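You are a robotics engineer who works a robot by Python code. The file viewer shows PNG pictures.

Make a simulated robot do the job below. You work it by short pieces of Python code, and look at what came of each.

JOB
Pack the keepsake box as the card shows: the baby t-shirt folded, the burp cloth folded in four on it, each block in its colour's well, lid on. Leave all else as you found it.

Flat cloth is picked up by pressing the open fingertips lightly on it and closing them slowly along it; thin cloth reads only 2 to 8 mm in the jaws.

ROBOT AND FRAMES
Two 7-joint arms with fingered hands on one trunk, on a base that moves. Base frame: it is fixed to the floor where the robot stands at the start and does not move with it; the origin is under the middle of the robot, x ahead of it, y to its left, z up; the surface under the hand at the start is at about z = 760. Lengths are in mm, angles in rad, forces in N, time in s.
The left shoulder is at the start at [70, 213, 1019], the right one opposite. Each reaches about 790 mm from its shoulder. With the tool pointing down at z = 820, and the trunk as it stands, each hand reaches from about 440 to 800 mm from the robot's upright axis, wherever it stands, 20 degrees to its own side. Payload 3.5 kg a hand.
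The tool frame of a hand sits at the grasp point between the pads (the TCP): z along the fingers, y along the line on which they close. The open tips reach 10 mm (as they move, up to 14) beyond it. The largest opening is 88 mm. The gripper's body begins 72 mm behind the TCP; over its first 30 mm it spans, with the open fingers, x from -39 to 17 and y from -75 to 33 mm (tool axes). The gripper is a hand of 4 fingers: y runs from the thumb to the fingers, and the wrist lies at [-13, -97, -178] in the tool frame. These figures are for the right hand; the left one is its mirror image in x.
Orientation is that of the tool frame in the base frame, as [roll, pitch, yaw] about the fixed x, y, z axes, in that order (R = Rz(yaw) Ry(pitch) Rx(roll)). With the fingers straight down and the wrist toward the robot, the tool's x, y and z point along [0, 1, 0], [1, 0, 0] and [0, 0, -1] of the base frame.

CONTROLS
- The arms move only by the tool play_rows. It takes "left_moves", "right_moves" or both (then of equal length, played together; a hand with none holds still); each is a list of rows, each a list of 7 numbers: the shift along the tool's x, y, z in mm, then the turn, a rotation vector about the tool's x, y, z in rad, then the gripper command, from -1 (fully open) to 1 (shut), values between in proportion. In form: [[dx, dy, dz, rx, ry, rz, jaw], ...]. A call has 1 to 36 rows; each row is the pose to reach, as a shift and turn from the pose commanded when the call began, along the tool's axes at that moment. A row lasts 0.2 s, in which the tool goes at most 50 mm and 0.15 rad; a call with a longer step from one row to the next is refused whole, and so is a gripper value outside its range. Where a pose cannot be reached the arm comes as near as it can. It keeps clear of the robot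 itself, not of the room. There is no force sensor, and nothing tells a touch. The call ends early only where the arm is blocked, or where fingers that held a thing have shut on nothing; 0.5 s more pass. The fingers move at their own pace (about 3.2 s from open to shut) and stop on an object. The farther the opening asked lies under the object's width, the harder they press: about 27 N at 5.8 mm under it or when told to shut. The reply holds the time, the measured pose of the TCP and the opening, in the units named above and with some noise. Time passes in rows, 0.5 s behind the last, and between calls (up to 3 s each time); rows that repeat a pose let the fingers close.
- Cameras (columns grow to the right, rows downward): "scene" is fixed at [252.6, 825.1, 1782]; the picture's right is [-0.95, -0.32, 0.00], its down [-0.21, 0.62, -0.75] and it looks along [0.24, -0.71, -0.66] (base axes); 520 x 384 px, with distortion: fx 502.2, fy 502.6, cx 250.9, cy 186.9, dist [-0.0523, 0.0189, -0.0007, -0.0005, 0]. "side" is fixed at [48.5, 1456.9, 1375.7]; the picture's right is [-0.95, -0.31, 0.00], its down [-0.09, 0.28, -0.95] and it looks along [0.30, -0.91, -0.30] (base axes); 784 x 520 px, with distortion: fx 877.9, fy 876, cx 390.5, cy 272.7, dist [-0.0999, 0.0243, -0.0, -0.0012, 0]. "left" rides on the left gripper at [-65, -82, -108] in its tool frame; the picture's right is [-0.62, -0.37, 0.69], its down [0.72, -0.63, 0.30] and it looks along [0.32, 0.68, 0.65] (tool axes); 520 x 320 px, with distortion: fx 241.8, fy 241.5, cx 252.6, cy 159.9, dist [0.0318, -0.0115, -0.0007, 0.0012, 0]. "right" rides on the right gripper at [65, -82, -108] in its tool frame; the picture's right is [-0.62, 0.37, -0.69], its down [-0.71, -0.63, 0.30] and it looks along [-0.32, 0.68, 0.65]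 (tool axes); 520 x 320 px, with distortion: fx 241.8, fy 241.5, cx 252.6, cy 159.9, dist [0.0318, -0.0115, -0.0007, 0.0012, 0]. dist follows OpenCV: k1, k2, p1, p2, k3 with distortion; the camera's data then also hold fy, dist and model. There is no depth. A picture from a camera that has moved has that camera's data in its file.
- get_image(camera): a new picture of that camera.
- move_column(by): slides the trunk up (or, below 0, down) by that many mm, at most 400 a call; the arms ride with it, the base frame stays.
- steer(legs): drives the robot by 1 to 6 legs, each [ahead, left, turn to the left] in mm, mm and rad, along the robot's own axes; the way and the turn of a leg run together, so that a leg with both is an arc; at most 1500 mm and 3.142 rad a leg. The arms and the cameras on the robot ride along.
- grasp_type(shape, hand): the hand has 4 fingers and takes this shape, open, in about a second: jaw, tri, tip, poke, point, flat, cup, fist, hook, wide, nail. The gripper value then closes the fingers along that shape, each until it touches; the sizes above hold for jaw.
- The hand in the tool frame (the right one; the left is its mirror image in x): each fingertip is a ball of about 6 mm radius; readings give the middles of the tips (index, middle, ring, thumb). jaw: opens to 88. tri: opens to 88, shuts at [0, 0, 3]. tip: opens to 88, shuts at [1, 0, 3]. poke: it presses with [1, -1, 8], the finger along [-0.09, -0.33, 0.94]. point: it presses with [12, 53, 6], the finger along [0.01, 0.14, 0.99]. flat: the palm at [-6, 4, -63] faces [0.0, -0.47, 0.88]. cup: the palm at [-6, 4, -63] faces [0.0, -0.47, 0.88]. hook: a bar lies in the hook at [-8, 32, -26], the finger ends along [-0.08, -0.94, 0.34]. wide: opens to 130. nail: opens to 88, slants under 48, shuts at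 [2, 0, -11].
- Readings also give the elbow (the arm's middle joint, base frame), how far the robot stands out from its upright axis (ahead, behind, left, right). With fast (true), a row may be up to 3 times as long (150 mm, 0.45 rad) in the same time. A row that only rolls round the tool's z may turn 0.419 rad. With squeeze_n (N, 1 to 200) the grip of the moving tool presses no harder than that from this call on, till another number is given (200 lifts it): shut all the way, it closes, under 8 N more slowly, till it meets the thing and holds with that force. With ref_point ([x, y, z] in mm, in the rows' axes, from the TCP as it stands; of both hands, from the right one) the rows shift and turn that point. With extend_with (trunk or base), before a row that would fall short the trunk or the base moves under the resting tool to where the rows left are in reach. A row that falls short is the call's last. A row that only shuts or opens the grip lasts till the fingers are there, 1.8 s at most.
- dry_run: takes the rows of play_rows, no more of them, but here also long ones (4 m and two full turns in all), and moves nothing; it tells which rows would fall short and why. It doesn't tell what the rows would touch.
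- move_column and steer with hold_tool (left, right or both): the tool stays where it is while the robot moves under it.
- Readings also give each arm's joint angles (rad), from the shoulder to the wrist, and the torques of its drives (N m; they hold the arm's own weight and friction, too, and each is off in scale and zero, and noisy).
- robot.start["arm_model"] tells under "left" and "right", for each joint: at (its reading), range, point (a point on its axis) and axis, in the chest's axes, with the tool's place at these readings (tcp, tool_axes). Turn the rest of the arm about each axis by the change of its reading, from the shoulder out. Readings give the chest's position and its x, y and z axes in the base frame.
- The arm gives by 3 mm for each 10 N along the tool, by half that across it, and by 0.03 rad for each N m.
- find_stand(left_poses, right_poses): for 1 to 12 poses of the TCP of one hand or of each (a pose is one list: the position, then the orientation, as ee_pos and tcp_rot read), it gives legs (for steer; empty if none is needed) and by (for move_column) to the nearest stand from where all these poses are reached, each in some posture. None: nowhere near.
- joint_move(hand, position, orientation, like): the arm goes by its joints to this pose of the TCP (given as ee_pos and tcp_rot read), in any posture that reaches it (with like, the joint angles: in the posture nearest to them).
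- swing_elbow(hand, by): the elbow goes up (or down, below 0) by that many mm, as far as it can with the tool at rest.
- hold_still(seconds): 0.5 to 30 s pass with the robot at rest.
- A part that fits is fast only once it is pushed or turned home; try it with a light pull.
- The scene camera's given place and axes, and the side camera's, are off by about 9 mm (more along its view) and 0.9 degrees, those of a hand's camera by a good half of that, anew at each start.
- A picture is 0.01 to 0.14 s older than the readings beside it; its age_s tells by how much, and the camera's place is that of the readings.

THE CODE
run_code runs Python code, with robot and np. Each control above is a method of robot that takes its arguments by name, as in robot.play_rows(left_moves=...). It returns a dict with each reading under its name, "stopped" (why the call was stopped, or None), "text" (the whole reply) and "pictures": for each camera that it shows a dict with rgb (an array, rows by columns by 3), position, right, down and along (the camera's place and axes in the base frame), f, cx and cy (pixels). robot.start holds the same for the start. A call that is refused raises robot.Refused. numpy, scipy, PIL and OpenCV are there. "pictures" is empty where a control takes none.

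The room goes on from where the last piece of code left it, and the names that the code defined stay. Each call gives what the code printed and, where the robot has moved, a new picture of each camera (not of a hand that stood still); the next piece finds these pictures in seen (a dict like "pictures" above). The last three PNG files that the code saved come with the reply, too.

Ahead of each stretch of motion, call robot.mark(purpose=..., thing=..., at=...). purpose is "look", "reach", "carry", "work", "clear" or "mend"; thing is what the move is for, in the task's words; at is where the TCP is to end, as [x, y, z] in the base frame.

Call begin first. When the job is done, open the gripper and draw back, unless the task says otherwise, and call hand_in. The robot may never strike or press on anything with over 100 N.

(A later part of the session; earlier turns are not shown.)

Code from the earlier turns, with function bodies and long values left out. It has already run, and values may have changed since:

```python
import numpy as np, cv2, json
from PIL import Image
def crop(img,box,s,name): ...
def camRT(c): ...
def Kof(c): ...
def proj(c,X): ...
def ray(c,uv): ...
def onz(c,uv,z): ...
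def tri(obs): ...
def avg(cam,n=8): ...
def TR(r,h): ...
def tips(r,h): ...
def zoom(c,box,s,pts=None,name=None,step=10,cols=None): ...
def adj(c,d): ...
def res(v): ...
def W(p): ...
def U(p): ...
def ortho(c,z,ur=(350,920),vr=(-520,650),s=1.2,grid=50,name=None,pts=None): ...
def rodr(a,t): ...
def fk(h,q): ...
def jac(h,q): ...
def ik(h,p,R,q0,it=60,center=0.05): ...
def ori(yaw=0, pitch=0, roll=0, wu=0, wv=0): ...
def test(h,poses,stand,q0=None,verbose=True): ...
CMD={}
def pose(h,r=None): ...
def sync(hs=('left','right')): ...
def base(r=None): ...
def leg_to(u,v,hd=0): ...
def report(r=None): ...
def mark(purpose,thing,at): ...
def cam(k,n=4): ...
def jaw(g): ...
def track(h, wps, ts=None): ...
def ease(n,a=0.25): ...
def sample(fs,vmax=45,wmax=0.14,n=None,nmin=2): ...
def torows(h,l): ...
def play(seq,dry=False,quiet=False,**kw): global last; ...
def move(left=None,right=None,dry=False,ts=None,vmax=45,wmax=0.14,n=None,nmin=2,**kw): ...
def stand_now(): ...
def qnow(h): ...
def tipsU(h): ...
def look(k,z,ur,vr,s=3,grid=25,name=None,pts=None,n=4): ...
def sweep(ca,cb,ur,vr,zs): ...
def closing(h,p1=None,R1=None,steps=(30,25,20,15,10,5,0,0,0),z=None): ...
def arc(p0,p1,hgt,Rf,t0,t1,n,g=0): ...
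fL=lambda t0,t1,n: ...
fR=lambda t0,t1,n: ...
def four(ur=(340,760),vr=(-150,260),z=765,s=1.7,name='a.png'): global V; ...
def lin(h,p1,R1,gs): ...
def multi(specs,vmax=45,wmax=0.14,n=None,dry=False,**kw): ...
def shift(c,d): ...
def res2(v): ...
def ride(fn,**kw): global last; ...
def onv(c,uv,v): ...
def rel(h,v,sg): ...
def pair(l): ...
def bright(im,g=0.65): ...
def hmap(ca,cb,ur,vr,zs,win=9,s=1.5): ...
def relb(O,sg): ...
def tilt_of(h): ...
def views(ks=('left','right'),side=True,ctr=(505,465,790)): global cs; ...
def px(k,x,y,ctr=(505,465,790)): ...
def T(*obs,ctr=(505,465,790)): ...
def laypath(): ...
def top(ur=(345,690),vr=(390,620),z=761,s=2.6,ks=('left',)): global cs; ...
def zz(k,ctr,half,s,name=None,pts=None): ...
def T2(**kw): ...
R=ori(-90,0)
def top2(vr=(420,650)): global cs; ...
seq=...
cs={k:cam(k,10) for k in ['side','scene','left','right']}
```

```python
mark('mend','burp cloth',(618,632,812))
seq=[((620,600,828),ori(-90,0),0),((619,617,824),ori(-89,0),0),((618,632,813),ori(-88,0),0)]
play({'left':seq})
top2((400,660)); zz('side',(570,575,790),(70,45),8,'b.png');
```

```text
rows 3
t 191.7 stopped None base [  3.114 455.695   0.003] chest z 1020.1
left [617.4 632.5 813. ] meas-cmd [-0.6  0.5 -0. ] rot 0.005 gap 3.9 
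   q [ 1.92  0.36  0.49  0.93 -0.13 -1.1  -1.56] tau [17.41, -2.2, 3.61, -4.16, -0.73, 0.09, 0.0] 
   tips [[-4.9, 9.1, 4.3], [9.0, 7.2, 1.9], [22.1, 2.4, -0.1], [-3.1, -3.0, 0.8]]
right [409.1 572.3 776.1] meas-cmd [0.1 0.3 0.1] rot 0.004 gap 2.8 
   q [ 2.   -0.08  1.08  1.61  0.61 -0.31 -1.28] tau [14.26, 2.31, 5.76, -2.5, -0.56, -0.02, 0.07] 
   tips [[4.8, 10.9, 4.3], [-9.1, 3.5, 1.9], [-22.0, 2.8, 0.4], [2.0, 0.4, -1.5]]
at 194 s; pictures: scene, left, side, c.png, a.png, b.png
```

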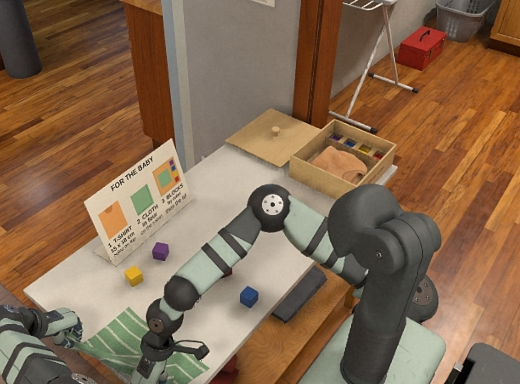

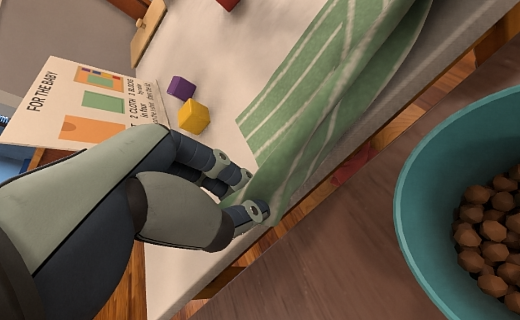

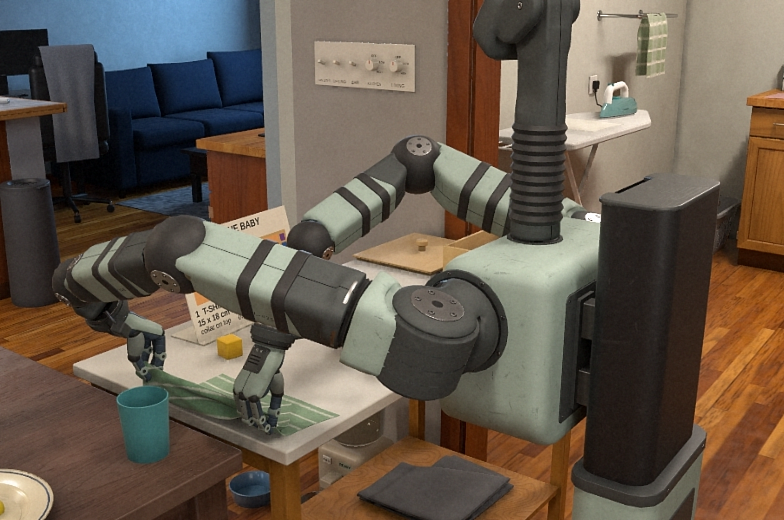

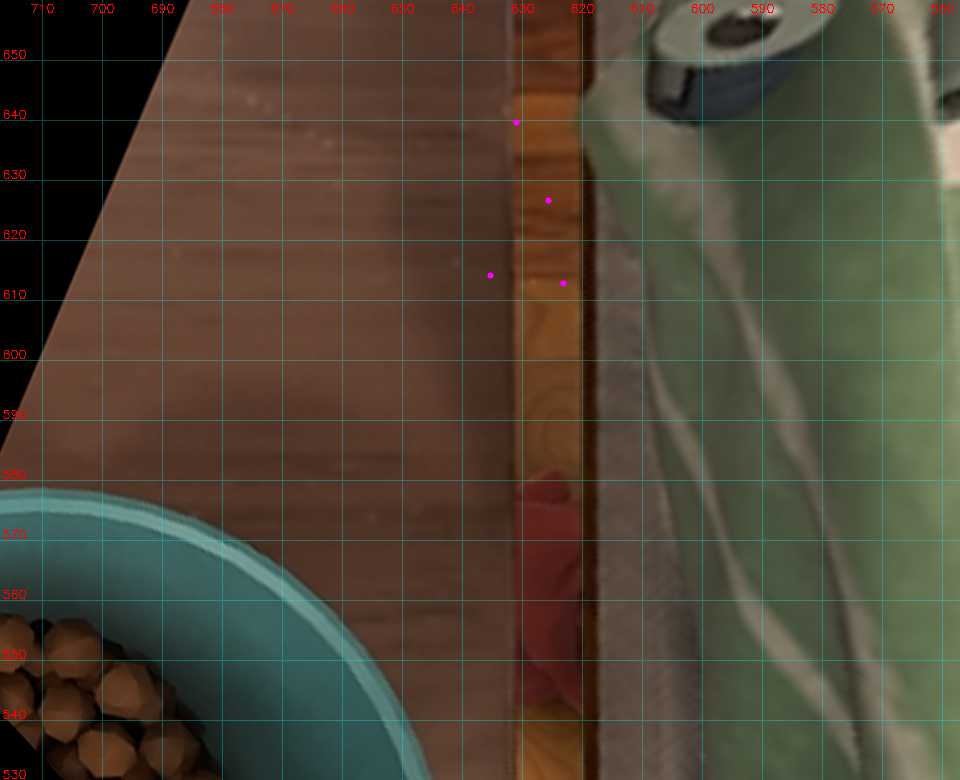

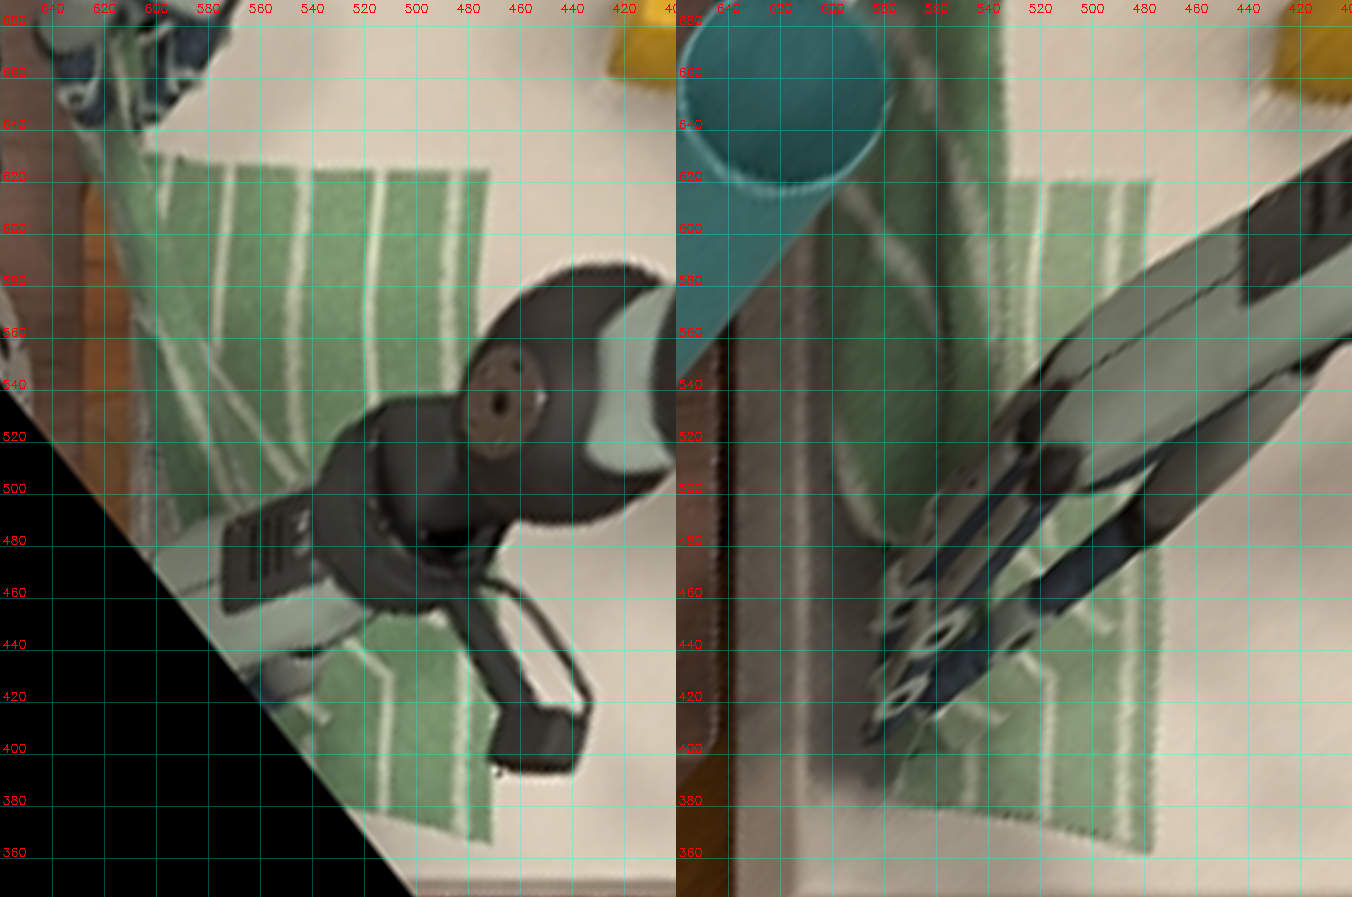

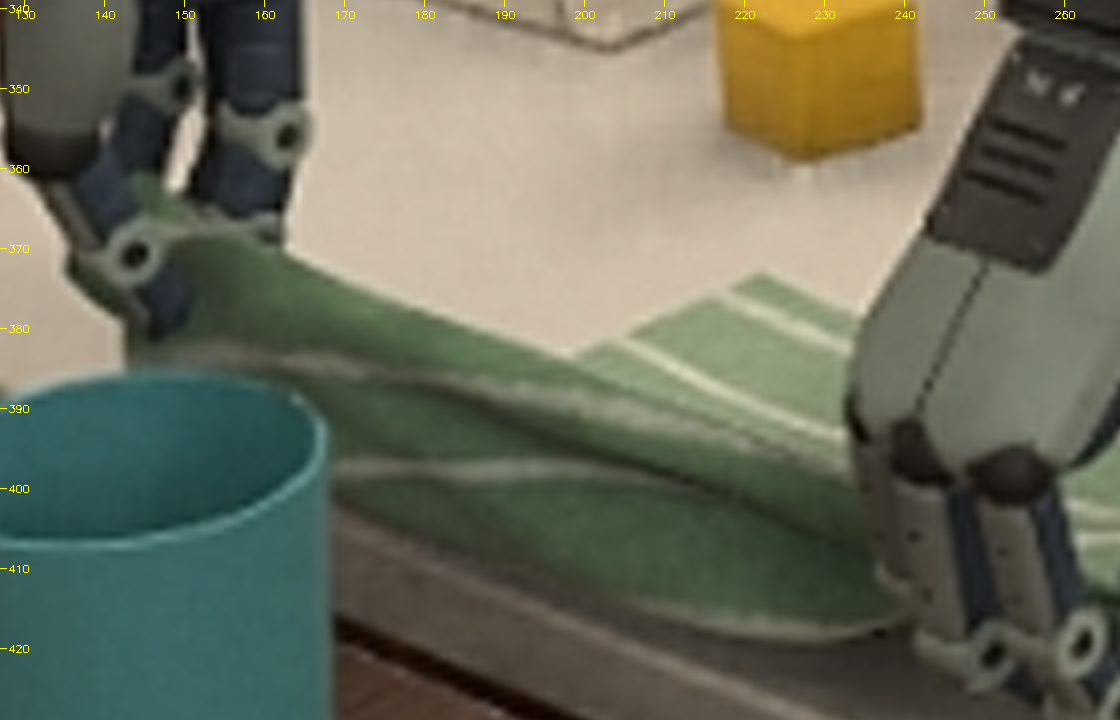

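```python
mark('mend','burp cloth',(613,543,774))
seq=[((618,617,813),ori(-89,0),0),((618,599,813),ori(-90,0),0),((617,579,807),ori(-91,0),0),((615,561,795),ori(-92,0),0),((614,549,782),ori(-93,0),0),((613,543,774),ori(-93,0),0)]
play({'left':seq})
top2((400,630))
```

```text
rows 6
t 195.4 stopped None base [  3.114 455.695   0.003] chest z 1020.1
left [612.6 543.5 774.1] meas-cmd [-0.4  0.5  0.1] rot 0.005 gap 3.9 
   q [ 1.81  0.19  0.54  0.87 -0.15 -1.03 -1.52] tau [17.56, -1.18, 3.51, -3.76, -0.81, 0.14, -0.01] 
   tips [[-4.9, 9.1, 4.3], [9.0, 7.2, 1.9], [22.1, 2.4, -0.1], [-3.1, -3.0, 0.8]]
right [409.1 572.4 776. ] meas-cmd [ 0.1  0.4 -0. ] rot 0.004 gap 2.8 
   q [ 2.   -0.08  1.08  1.61  0.61 -0.31 -1.28] tau [14.37, 2.55, 5.86, -2.17, -0.57, 0.01, 0.05] 
   tips [[4.8, 10.9, 4.3], [-9.1, 3.5, 1.9], [-22.0, 2.8, 0.4], [2.0, 0.4, -1.5]]
at 197 s; pictures: scene, left, side, c.png, a.png, b.png
```

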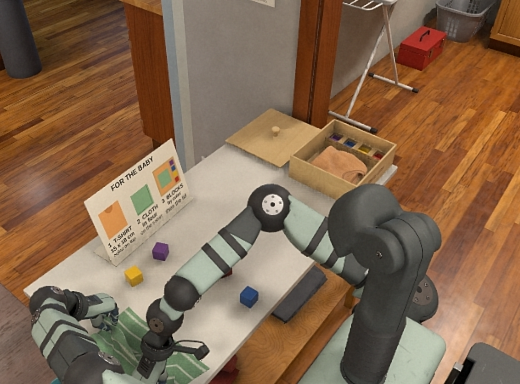

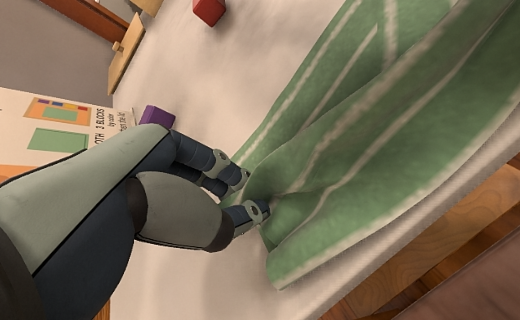

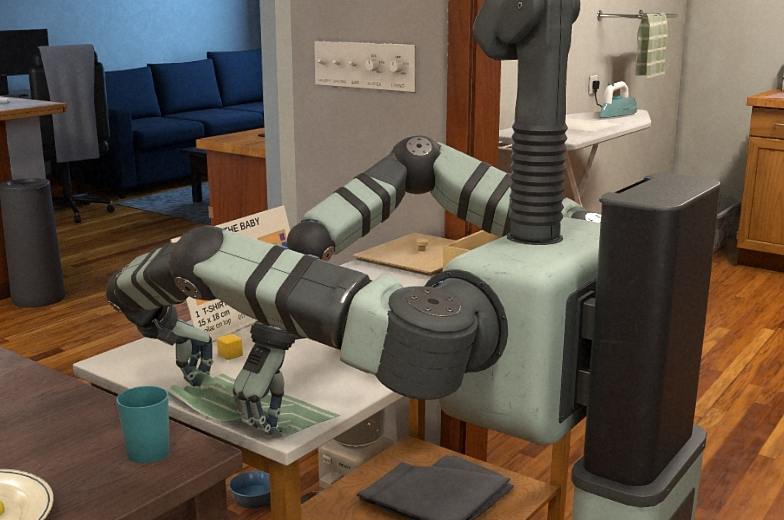

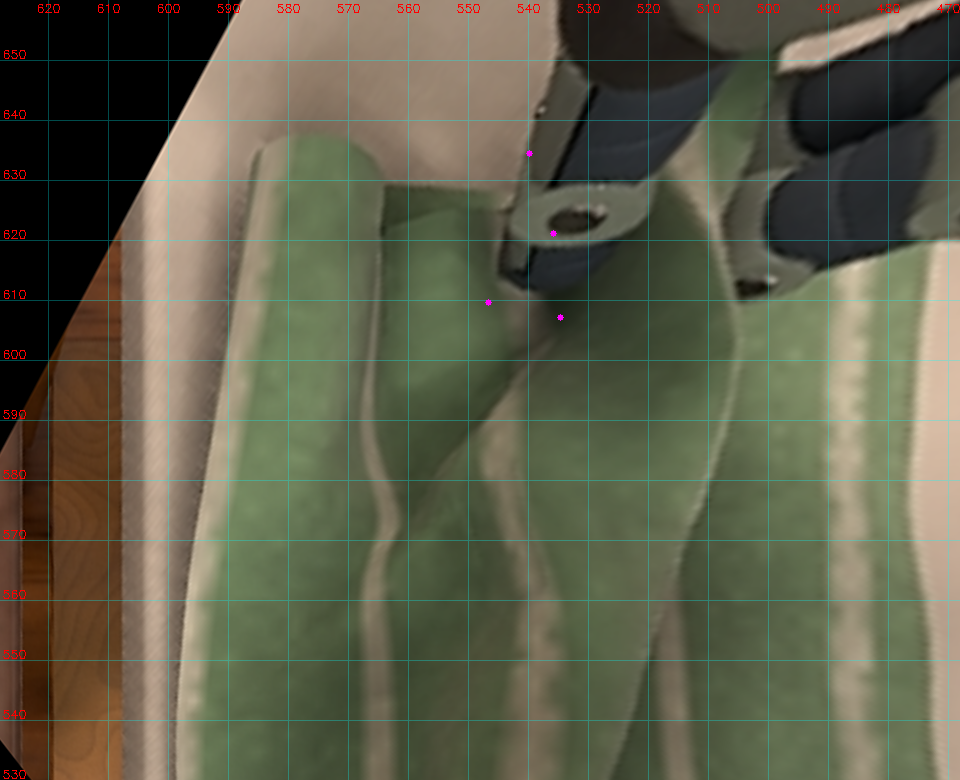

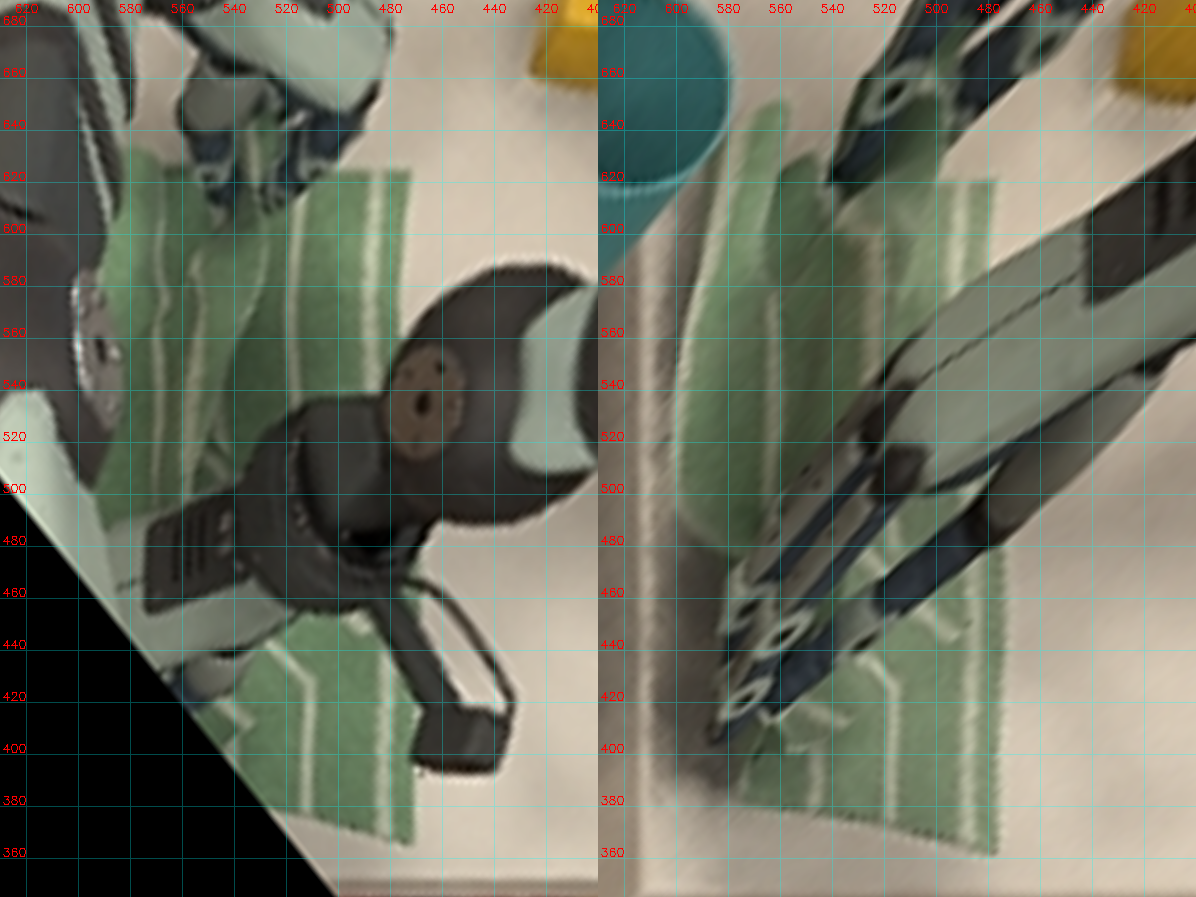

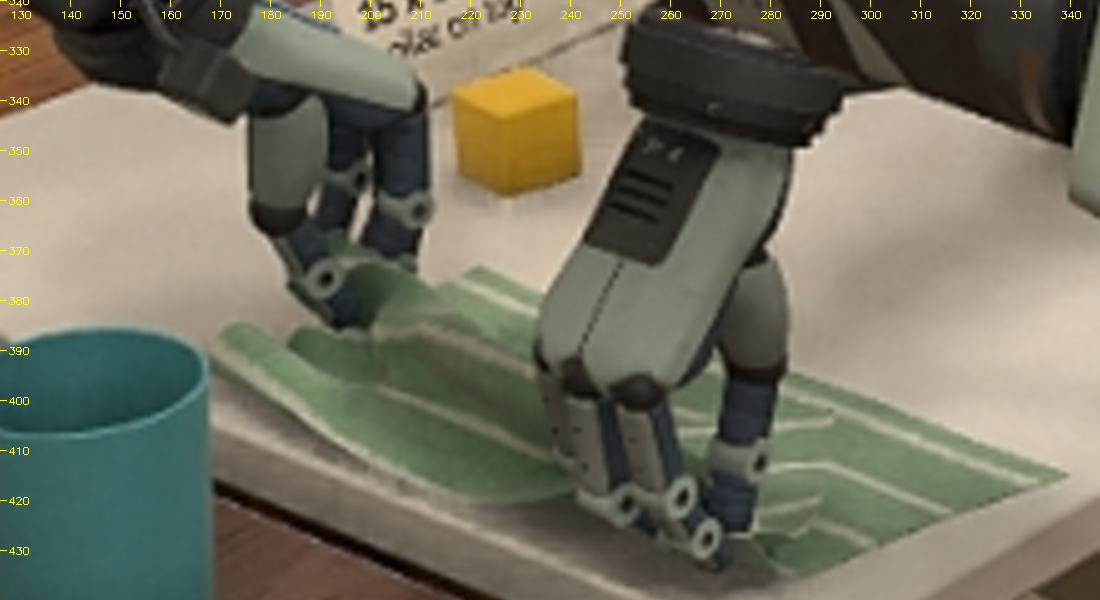

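```python
mark('mend','burp cloth',(612,582,796))
R=ori(-93,0)
seq=[((613,540,774),R,10),((613,536,774),R,19),((613,534,778),R,25),((613,535,790),R,28),((613,545,803),R,31),((612,565,805),R,34),((612,580,798),R,36)]
play({'left':seq})
top2((400,630))
```

```text
rows 7
t 199.4 stopped None base [  3.114 455.695   0.003] chest z 1020.1
left [611.3 580.5 798.4] meas-cmd [-0.7  0.5  0.4] rot 0.004 gap 32.4 
   q [ 1.88  0.27  0.51  0.92 -0.18 -1.08 -1.53] tau [17.02, -1.03, 3.28, -3.68, -0.8, -0.01, -0.05] 
   tips [[-5.0, 23.7, 3.6], [9.2, 24.4, 4.0], [22.8, 24.0, 0.2], [0.3, -23.8, 3.1]]
right [409.2 572.4 776. ] meas-cmd [ 0.2  0.4 -0. ] rot 0.004 gap 2.8 
   q [ 2.   -0.08  1.08  1.61  0.61 -0.31 -1.28] tau [14.18, 2.46, 5.7, -2.16, -0.54, 0.11, 0.02] 
   tips [[4.8, 10.9, 4.3], [-9.1, 3.5, 1.9], [-22.0, 2.8, 0.4], [2.0, 0.4, -1.5]]
at 201 s; pictures: scene, left, side, c.png, a.png, b.png
```

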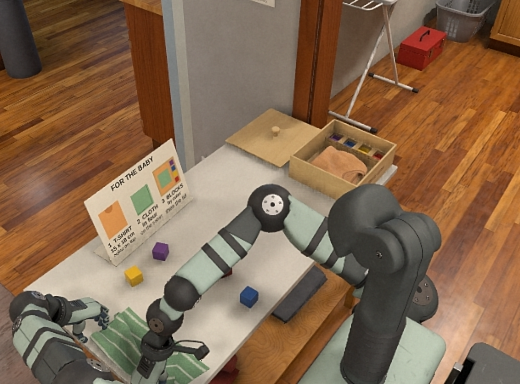

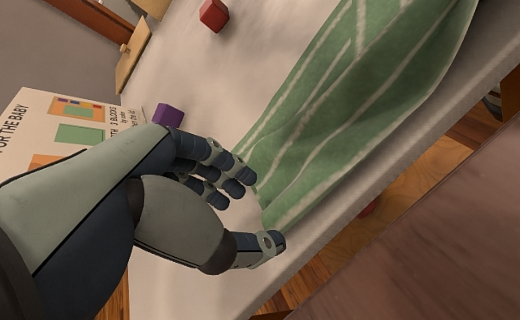

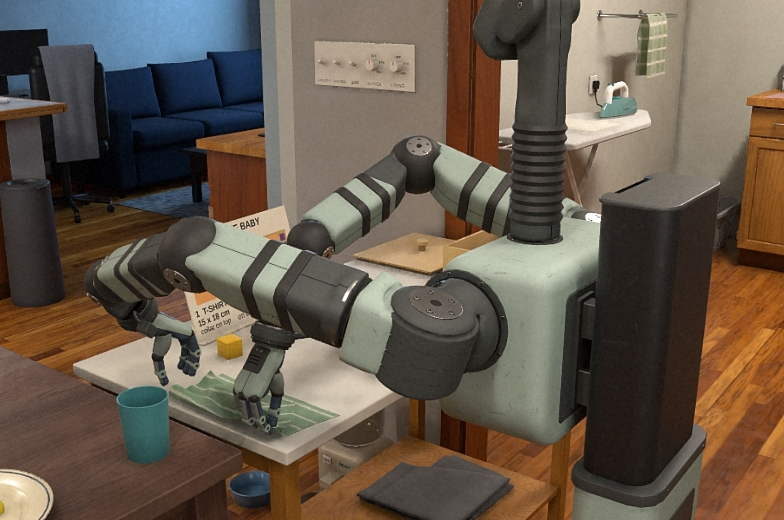

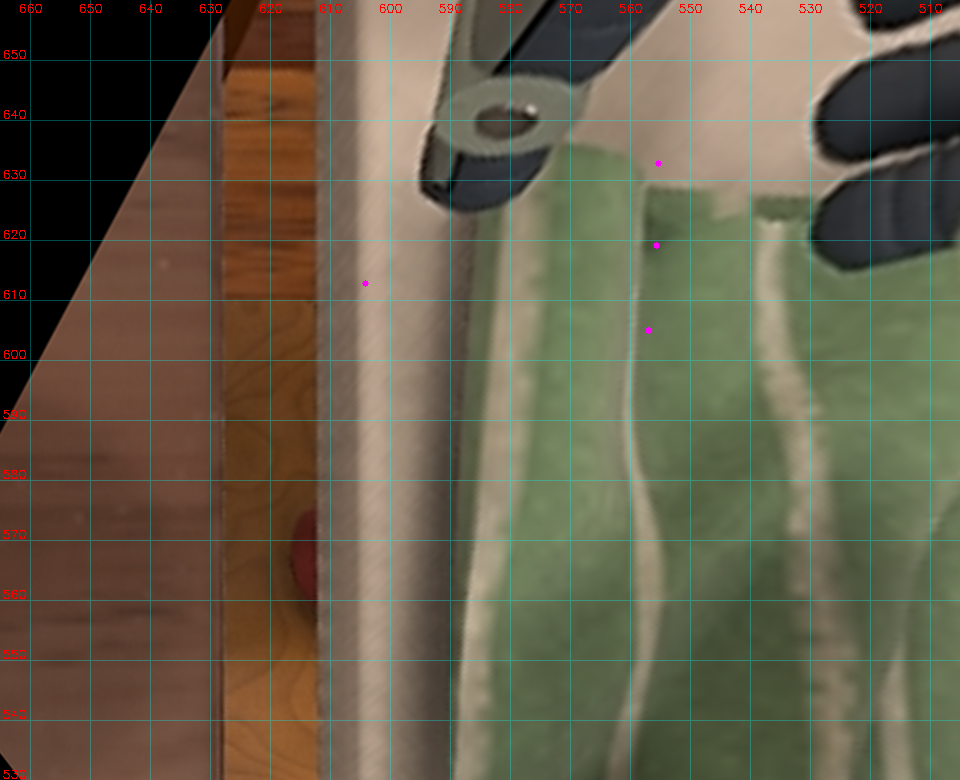

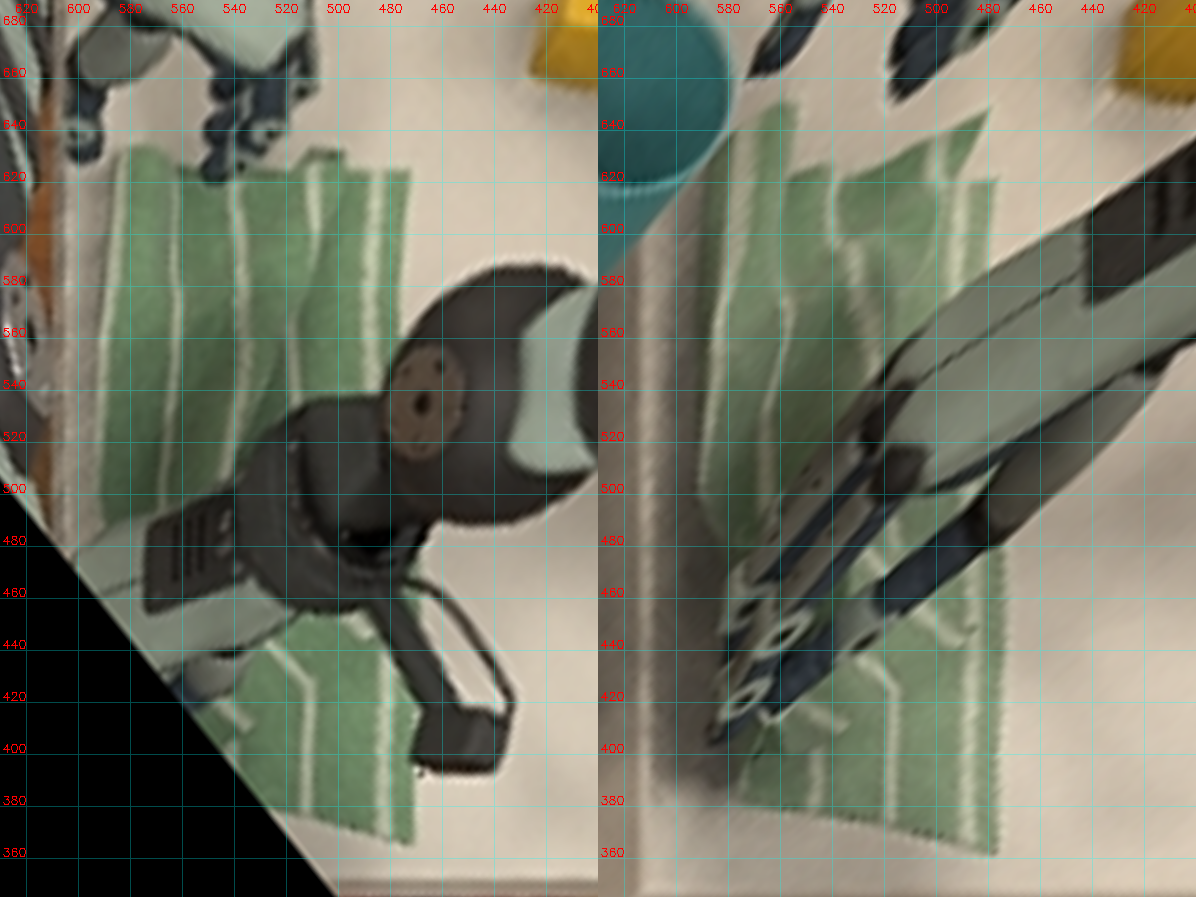

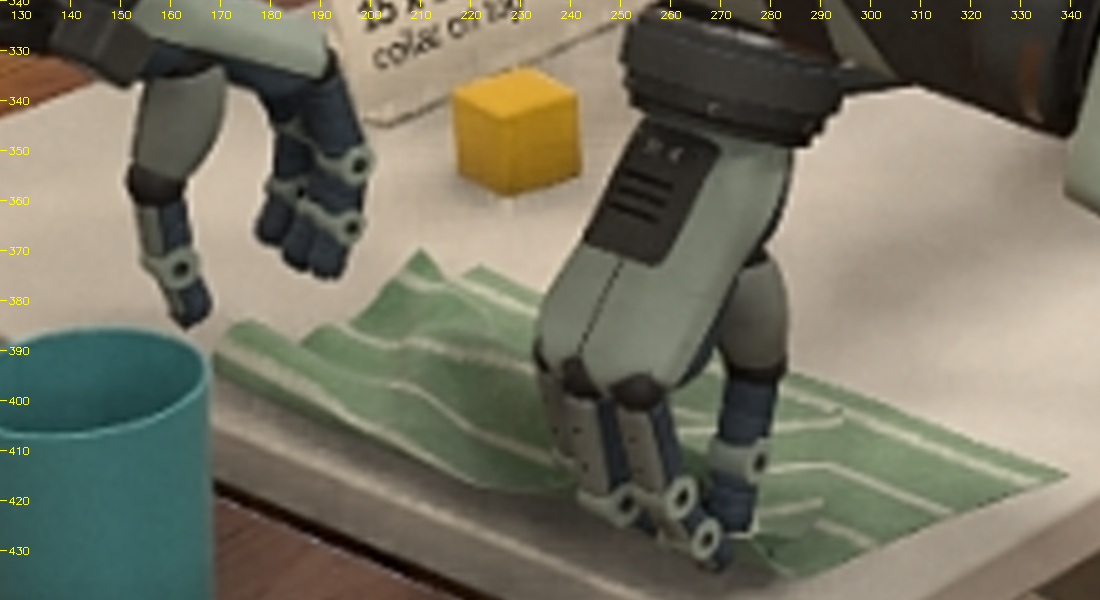

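```python
mark('mend','burp cloth',(608,577,766))
R=ori(-92,1.5)
p=np.array([608,577,764.8])
seq=[((609,577.5,783),R,32),((608,577,770),R,32),(p,R,32)]
seq+=[(p,R,g) for g in (27,22,17,12,6,0,0,0)]
seq+=[((608,577,770),R,0),((609,576,782),R,0)]
play({'left':seq},squeeze_n=16)
cs={k:cam(k,4) for k in ['side','scene','left']}
zz('scene',(590,560,770),(60,45),8,'a.png'); zz('side',(560,550,785),(90,55),6,'b.png'); zoom(cs['left'],(160,80,400,320),4,name='c.png',step=20);
```

```text
rows 13
t 205.4 stopped None base [  3.02  455.663   0.003] chest z 1020.1
left [608.6 576.8 782.2] meas-cmd [-0.4  0.8  0.2] rot 0.004 gap 4.8 
   q [ 1.85  0.28  0.51  0.94 -0.2  -1.03 -1.53] tau [16.7, -1.51, 3.63, -4.05, -0.72, 0.04, -0.08] 
   tips [[-2.1, 7.5, 2.7], [8.2, 7.1, 2.5], [22.9, 2.7, 0.3], [0.3, -1.4, -0.6]]
right [409.  572.4 776.1] meas-cmd [0.  0.4 0.1] rot 0.004 gap 2.8 
   q [ 2.   -0.08  1.08  1.61  0.61 -0.31 -1.28] tau [14.35, 2.53, 5.77, -2.51, -0.62, 0.04, 0.04] 
   tips [[4.8, 10.9, 4.3], [-9.0, 3.5, 1.8], [-22.0, 2.8, 0.4], [2.0, 0.4, -1.5]]
at 207 s; pictures: scene, left, side, a.png, b.png, c.png
```

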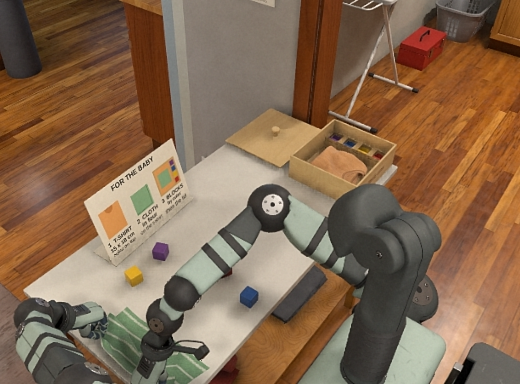

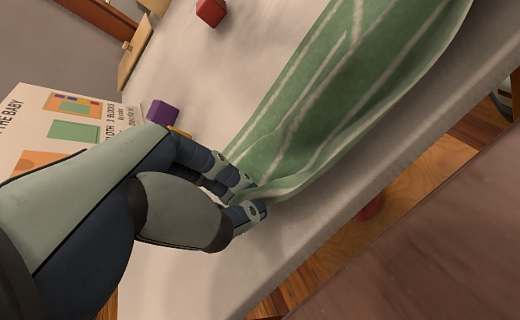

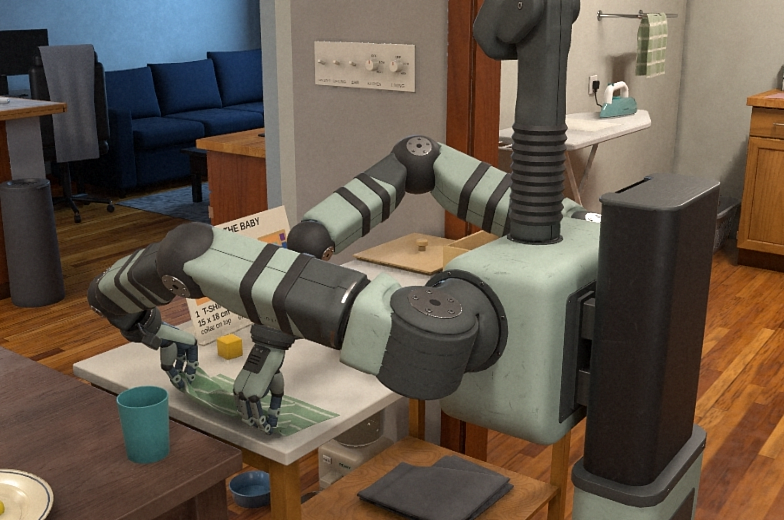

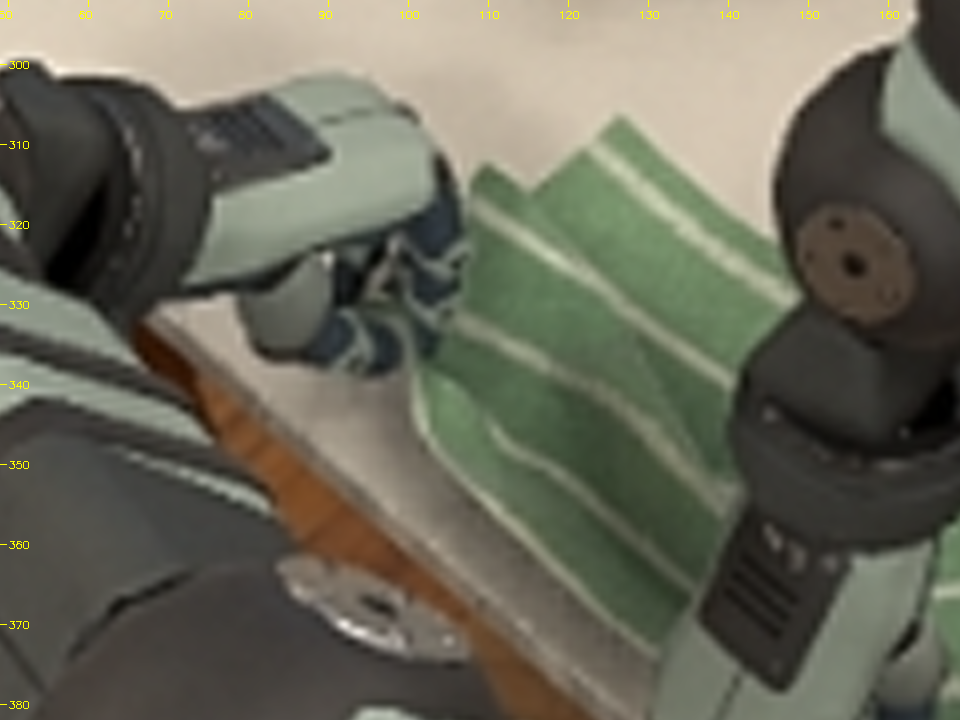

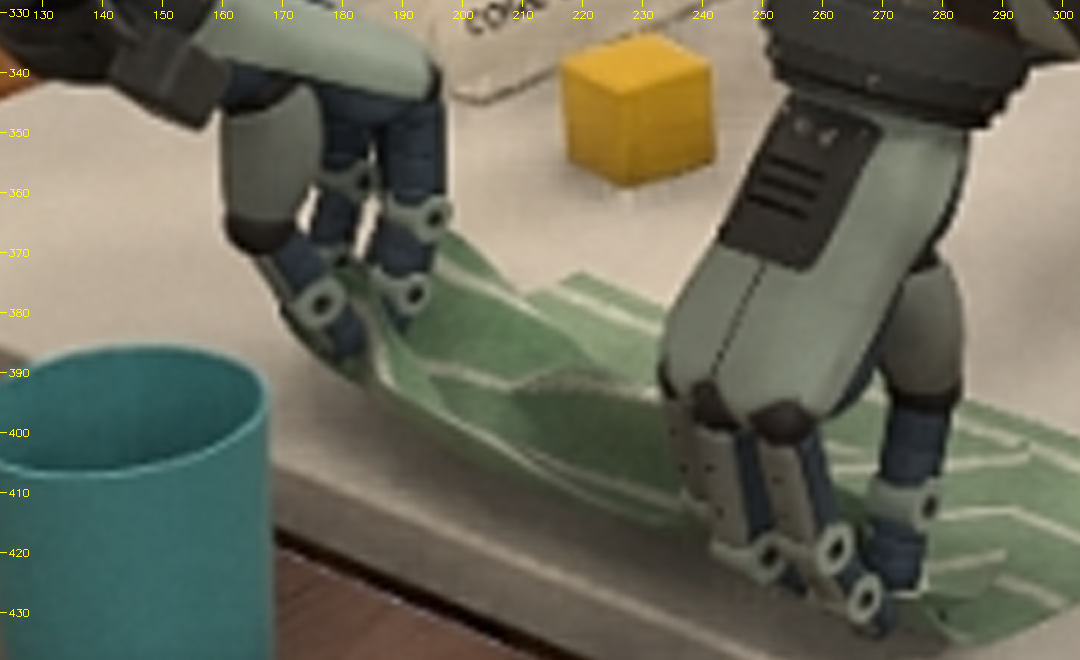

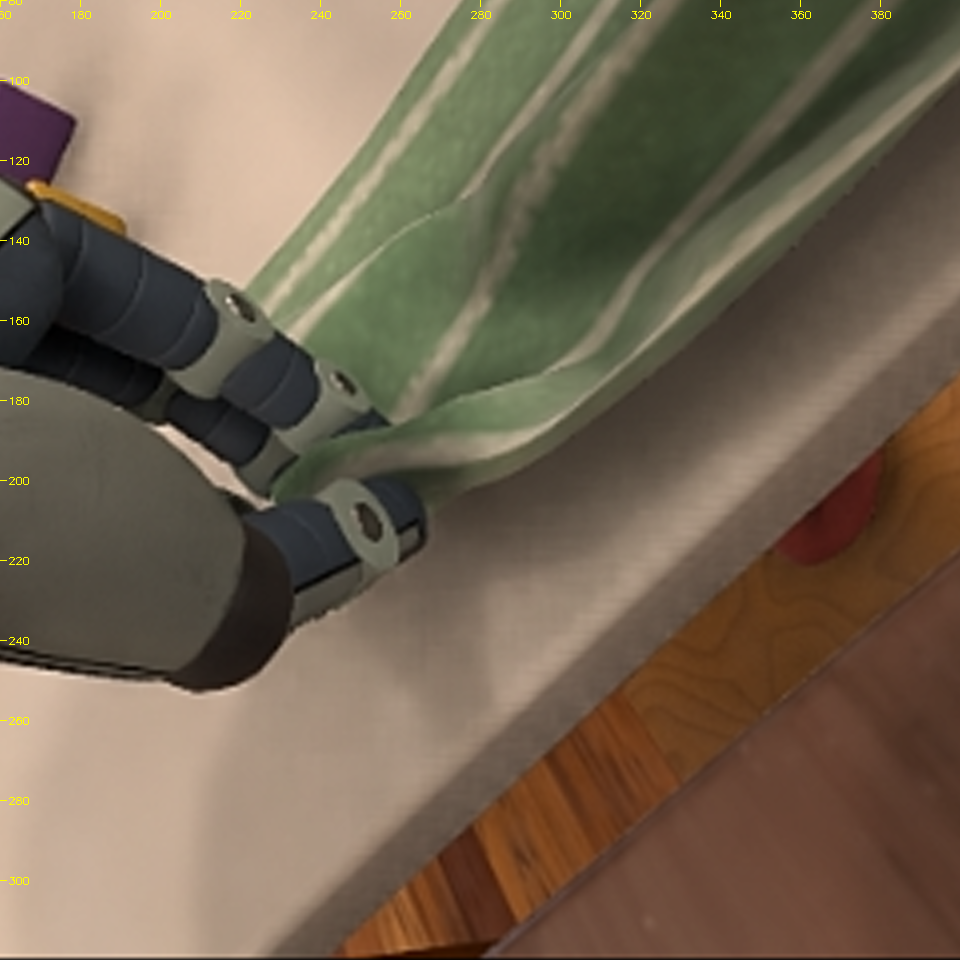

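```python
mark('work','burp cloth',(408,418,905))
multi({'left':([((612,530,865),ori(-91,1.3),0),((613,470,903),ori(-90,1.3),0),((613,422,907),ori(-90,1.3),0)],[0.45,0.75,1]),
       'right':([((408,526,862),ori(89,-5),0),((408,466,901),ori(89,0),0),((408,418,905),ori(89,1.3),0)],[0.45,0.75,1])},n=10)
views()
```

```text
rows 10
t 210.5 stopped None base [  3.02  455.663   0.003] chest z 1019.8
left [612.9 422.4 907.5] meas-cmd [-0.1  0.4  0.5] rot 0.006 gap 4.8 
   q [ 1.97 -0.02  0.69  0.73 -0.08 -1.14 -1.24] tau [17.54, 0.59, 2.88, -4.01, -0.83, 0.16, -0.02] 
   tips [[-2.1, 7.5, 2.7], [8.2, 7.1, 2.5], [22.9, 2.7, 0.3], [0.3, -1.4, -0.6]]
right [407.8 417.  904.9] meas-cmd [-0.2 -1.  -0.1] rot 0.002 gap 1.8 
   q [ 2.26  0.67  1.1   2.04  0.56 -0.5  -1.46] tau [11.89, -1.75, 6.16, -2.65, -0.92, 0.04, 0.05] 
   tips [[4.8, 10.9, 4.3], [-9.1, 3.4, 1.3], [-23.1, 1.9, -0.3], [3.2, 2.0, -0.2]]
at 211 s; pictures: scene, right, left, side, a.png, b.png, c.png
```

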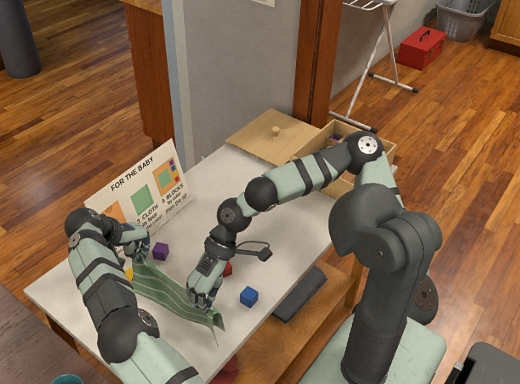

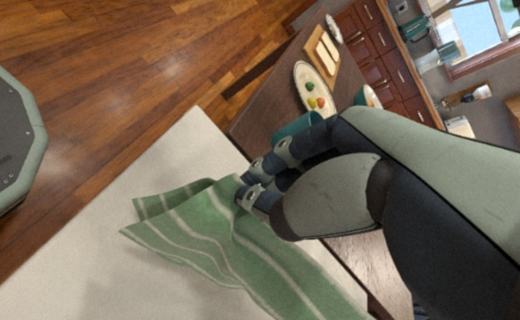

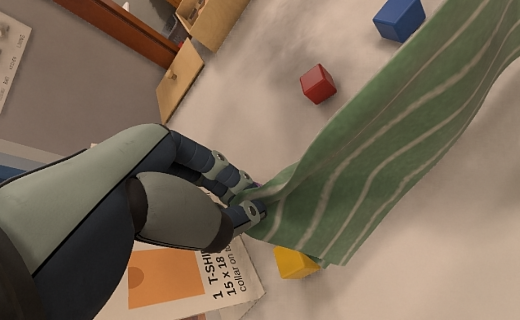

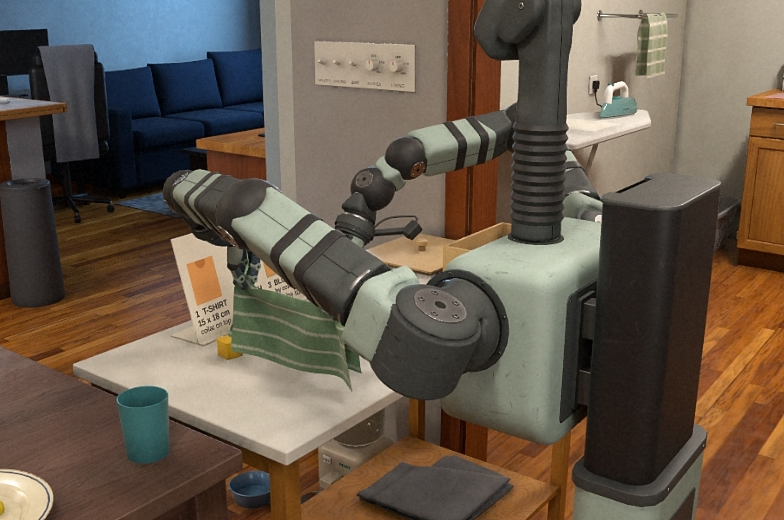

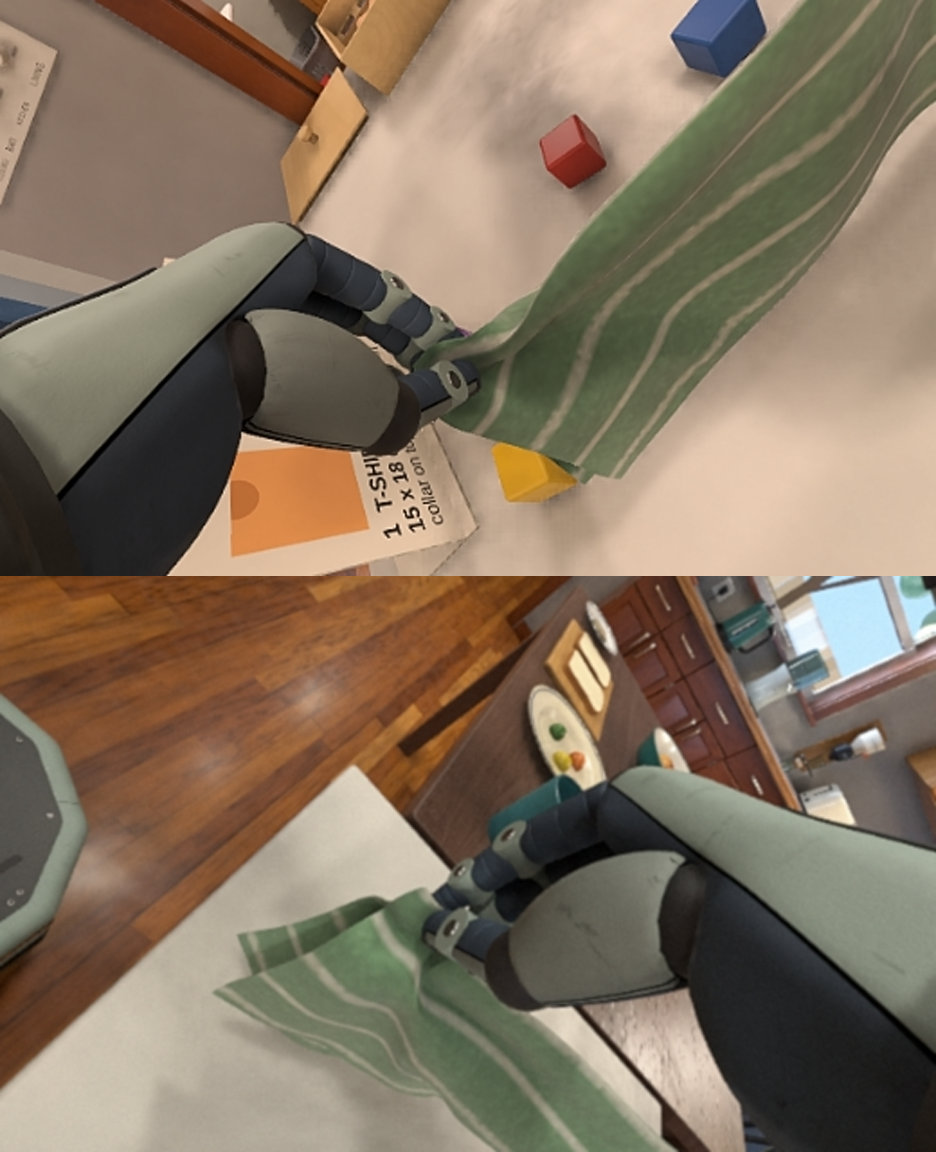

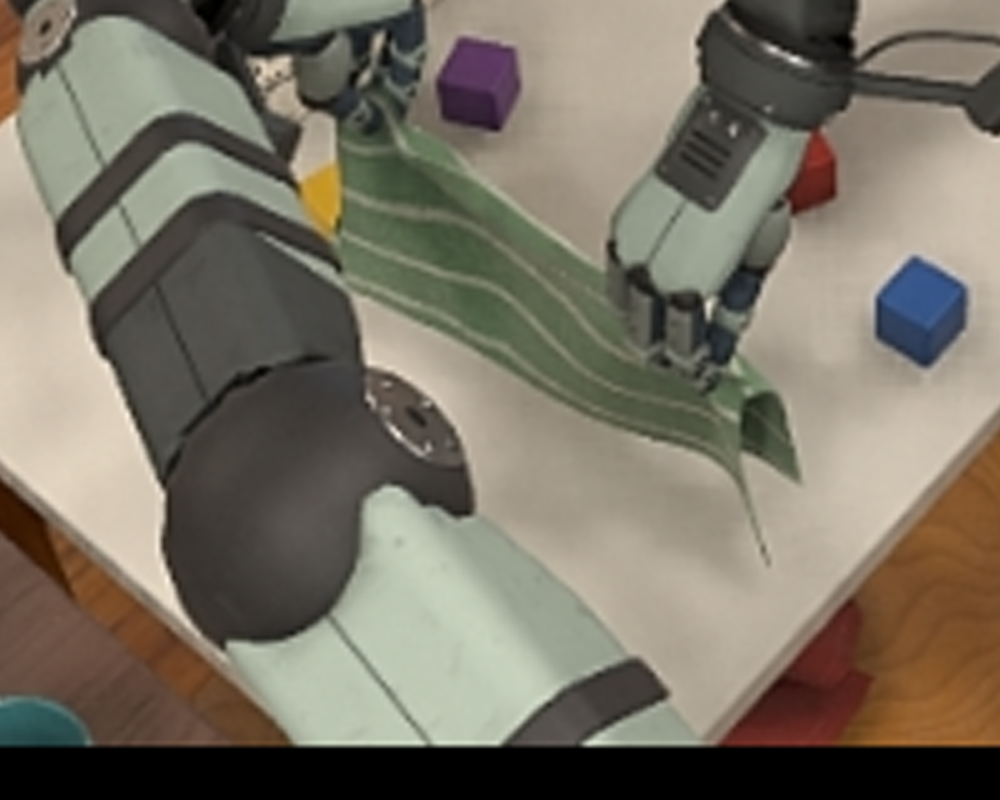

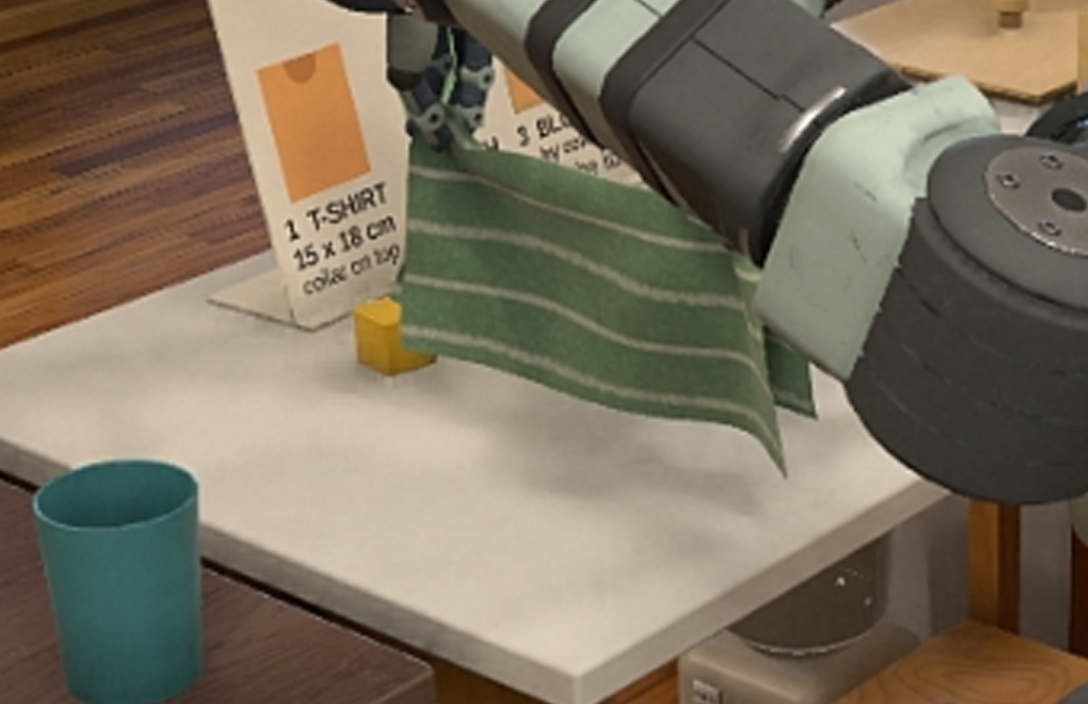

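```python
T(('side',402,347),('left',621,478))
T(('side',387,297),('left',583,483))
T(('side',786,477),('scene',769,565),('right',238,934))
T(('side',817,418),('scene',803,484),('right',214,992))
cs={k:cam(k,8) for k in ['side','scene','left','right']}
zz('side',(620,425,830),(50,55),9,'a.png'); zoom(cs['left'],(220,160,400,300),6,name='b.png',step=10); zoom(cs['right'],(100,140,320,320),5,name='c.png',step=20);
```

```text
[626.6 447.3 791.2] [0.1 0.1]
[633.8 447.9 818.5] [0.9 0.9]
[375.4 427.6 778. ] [2.  0.8 2.8]
[382.3 394.5 795.8] [1.7 1.2 2.8]
at 211 s; pictures: a.png, b.png, c.png
```

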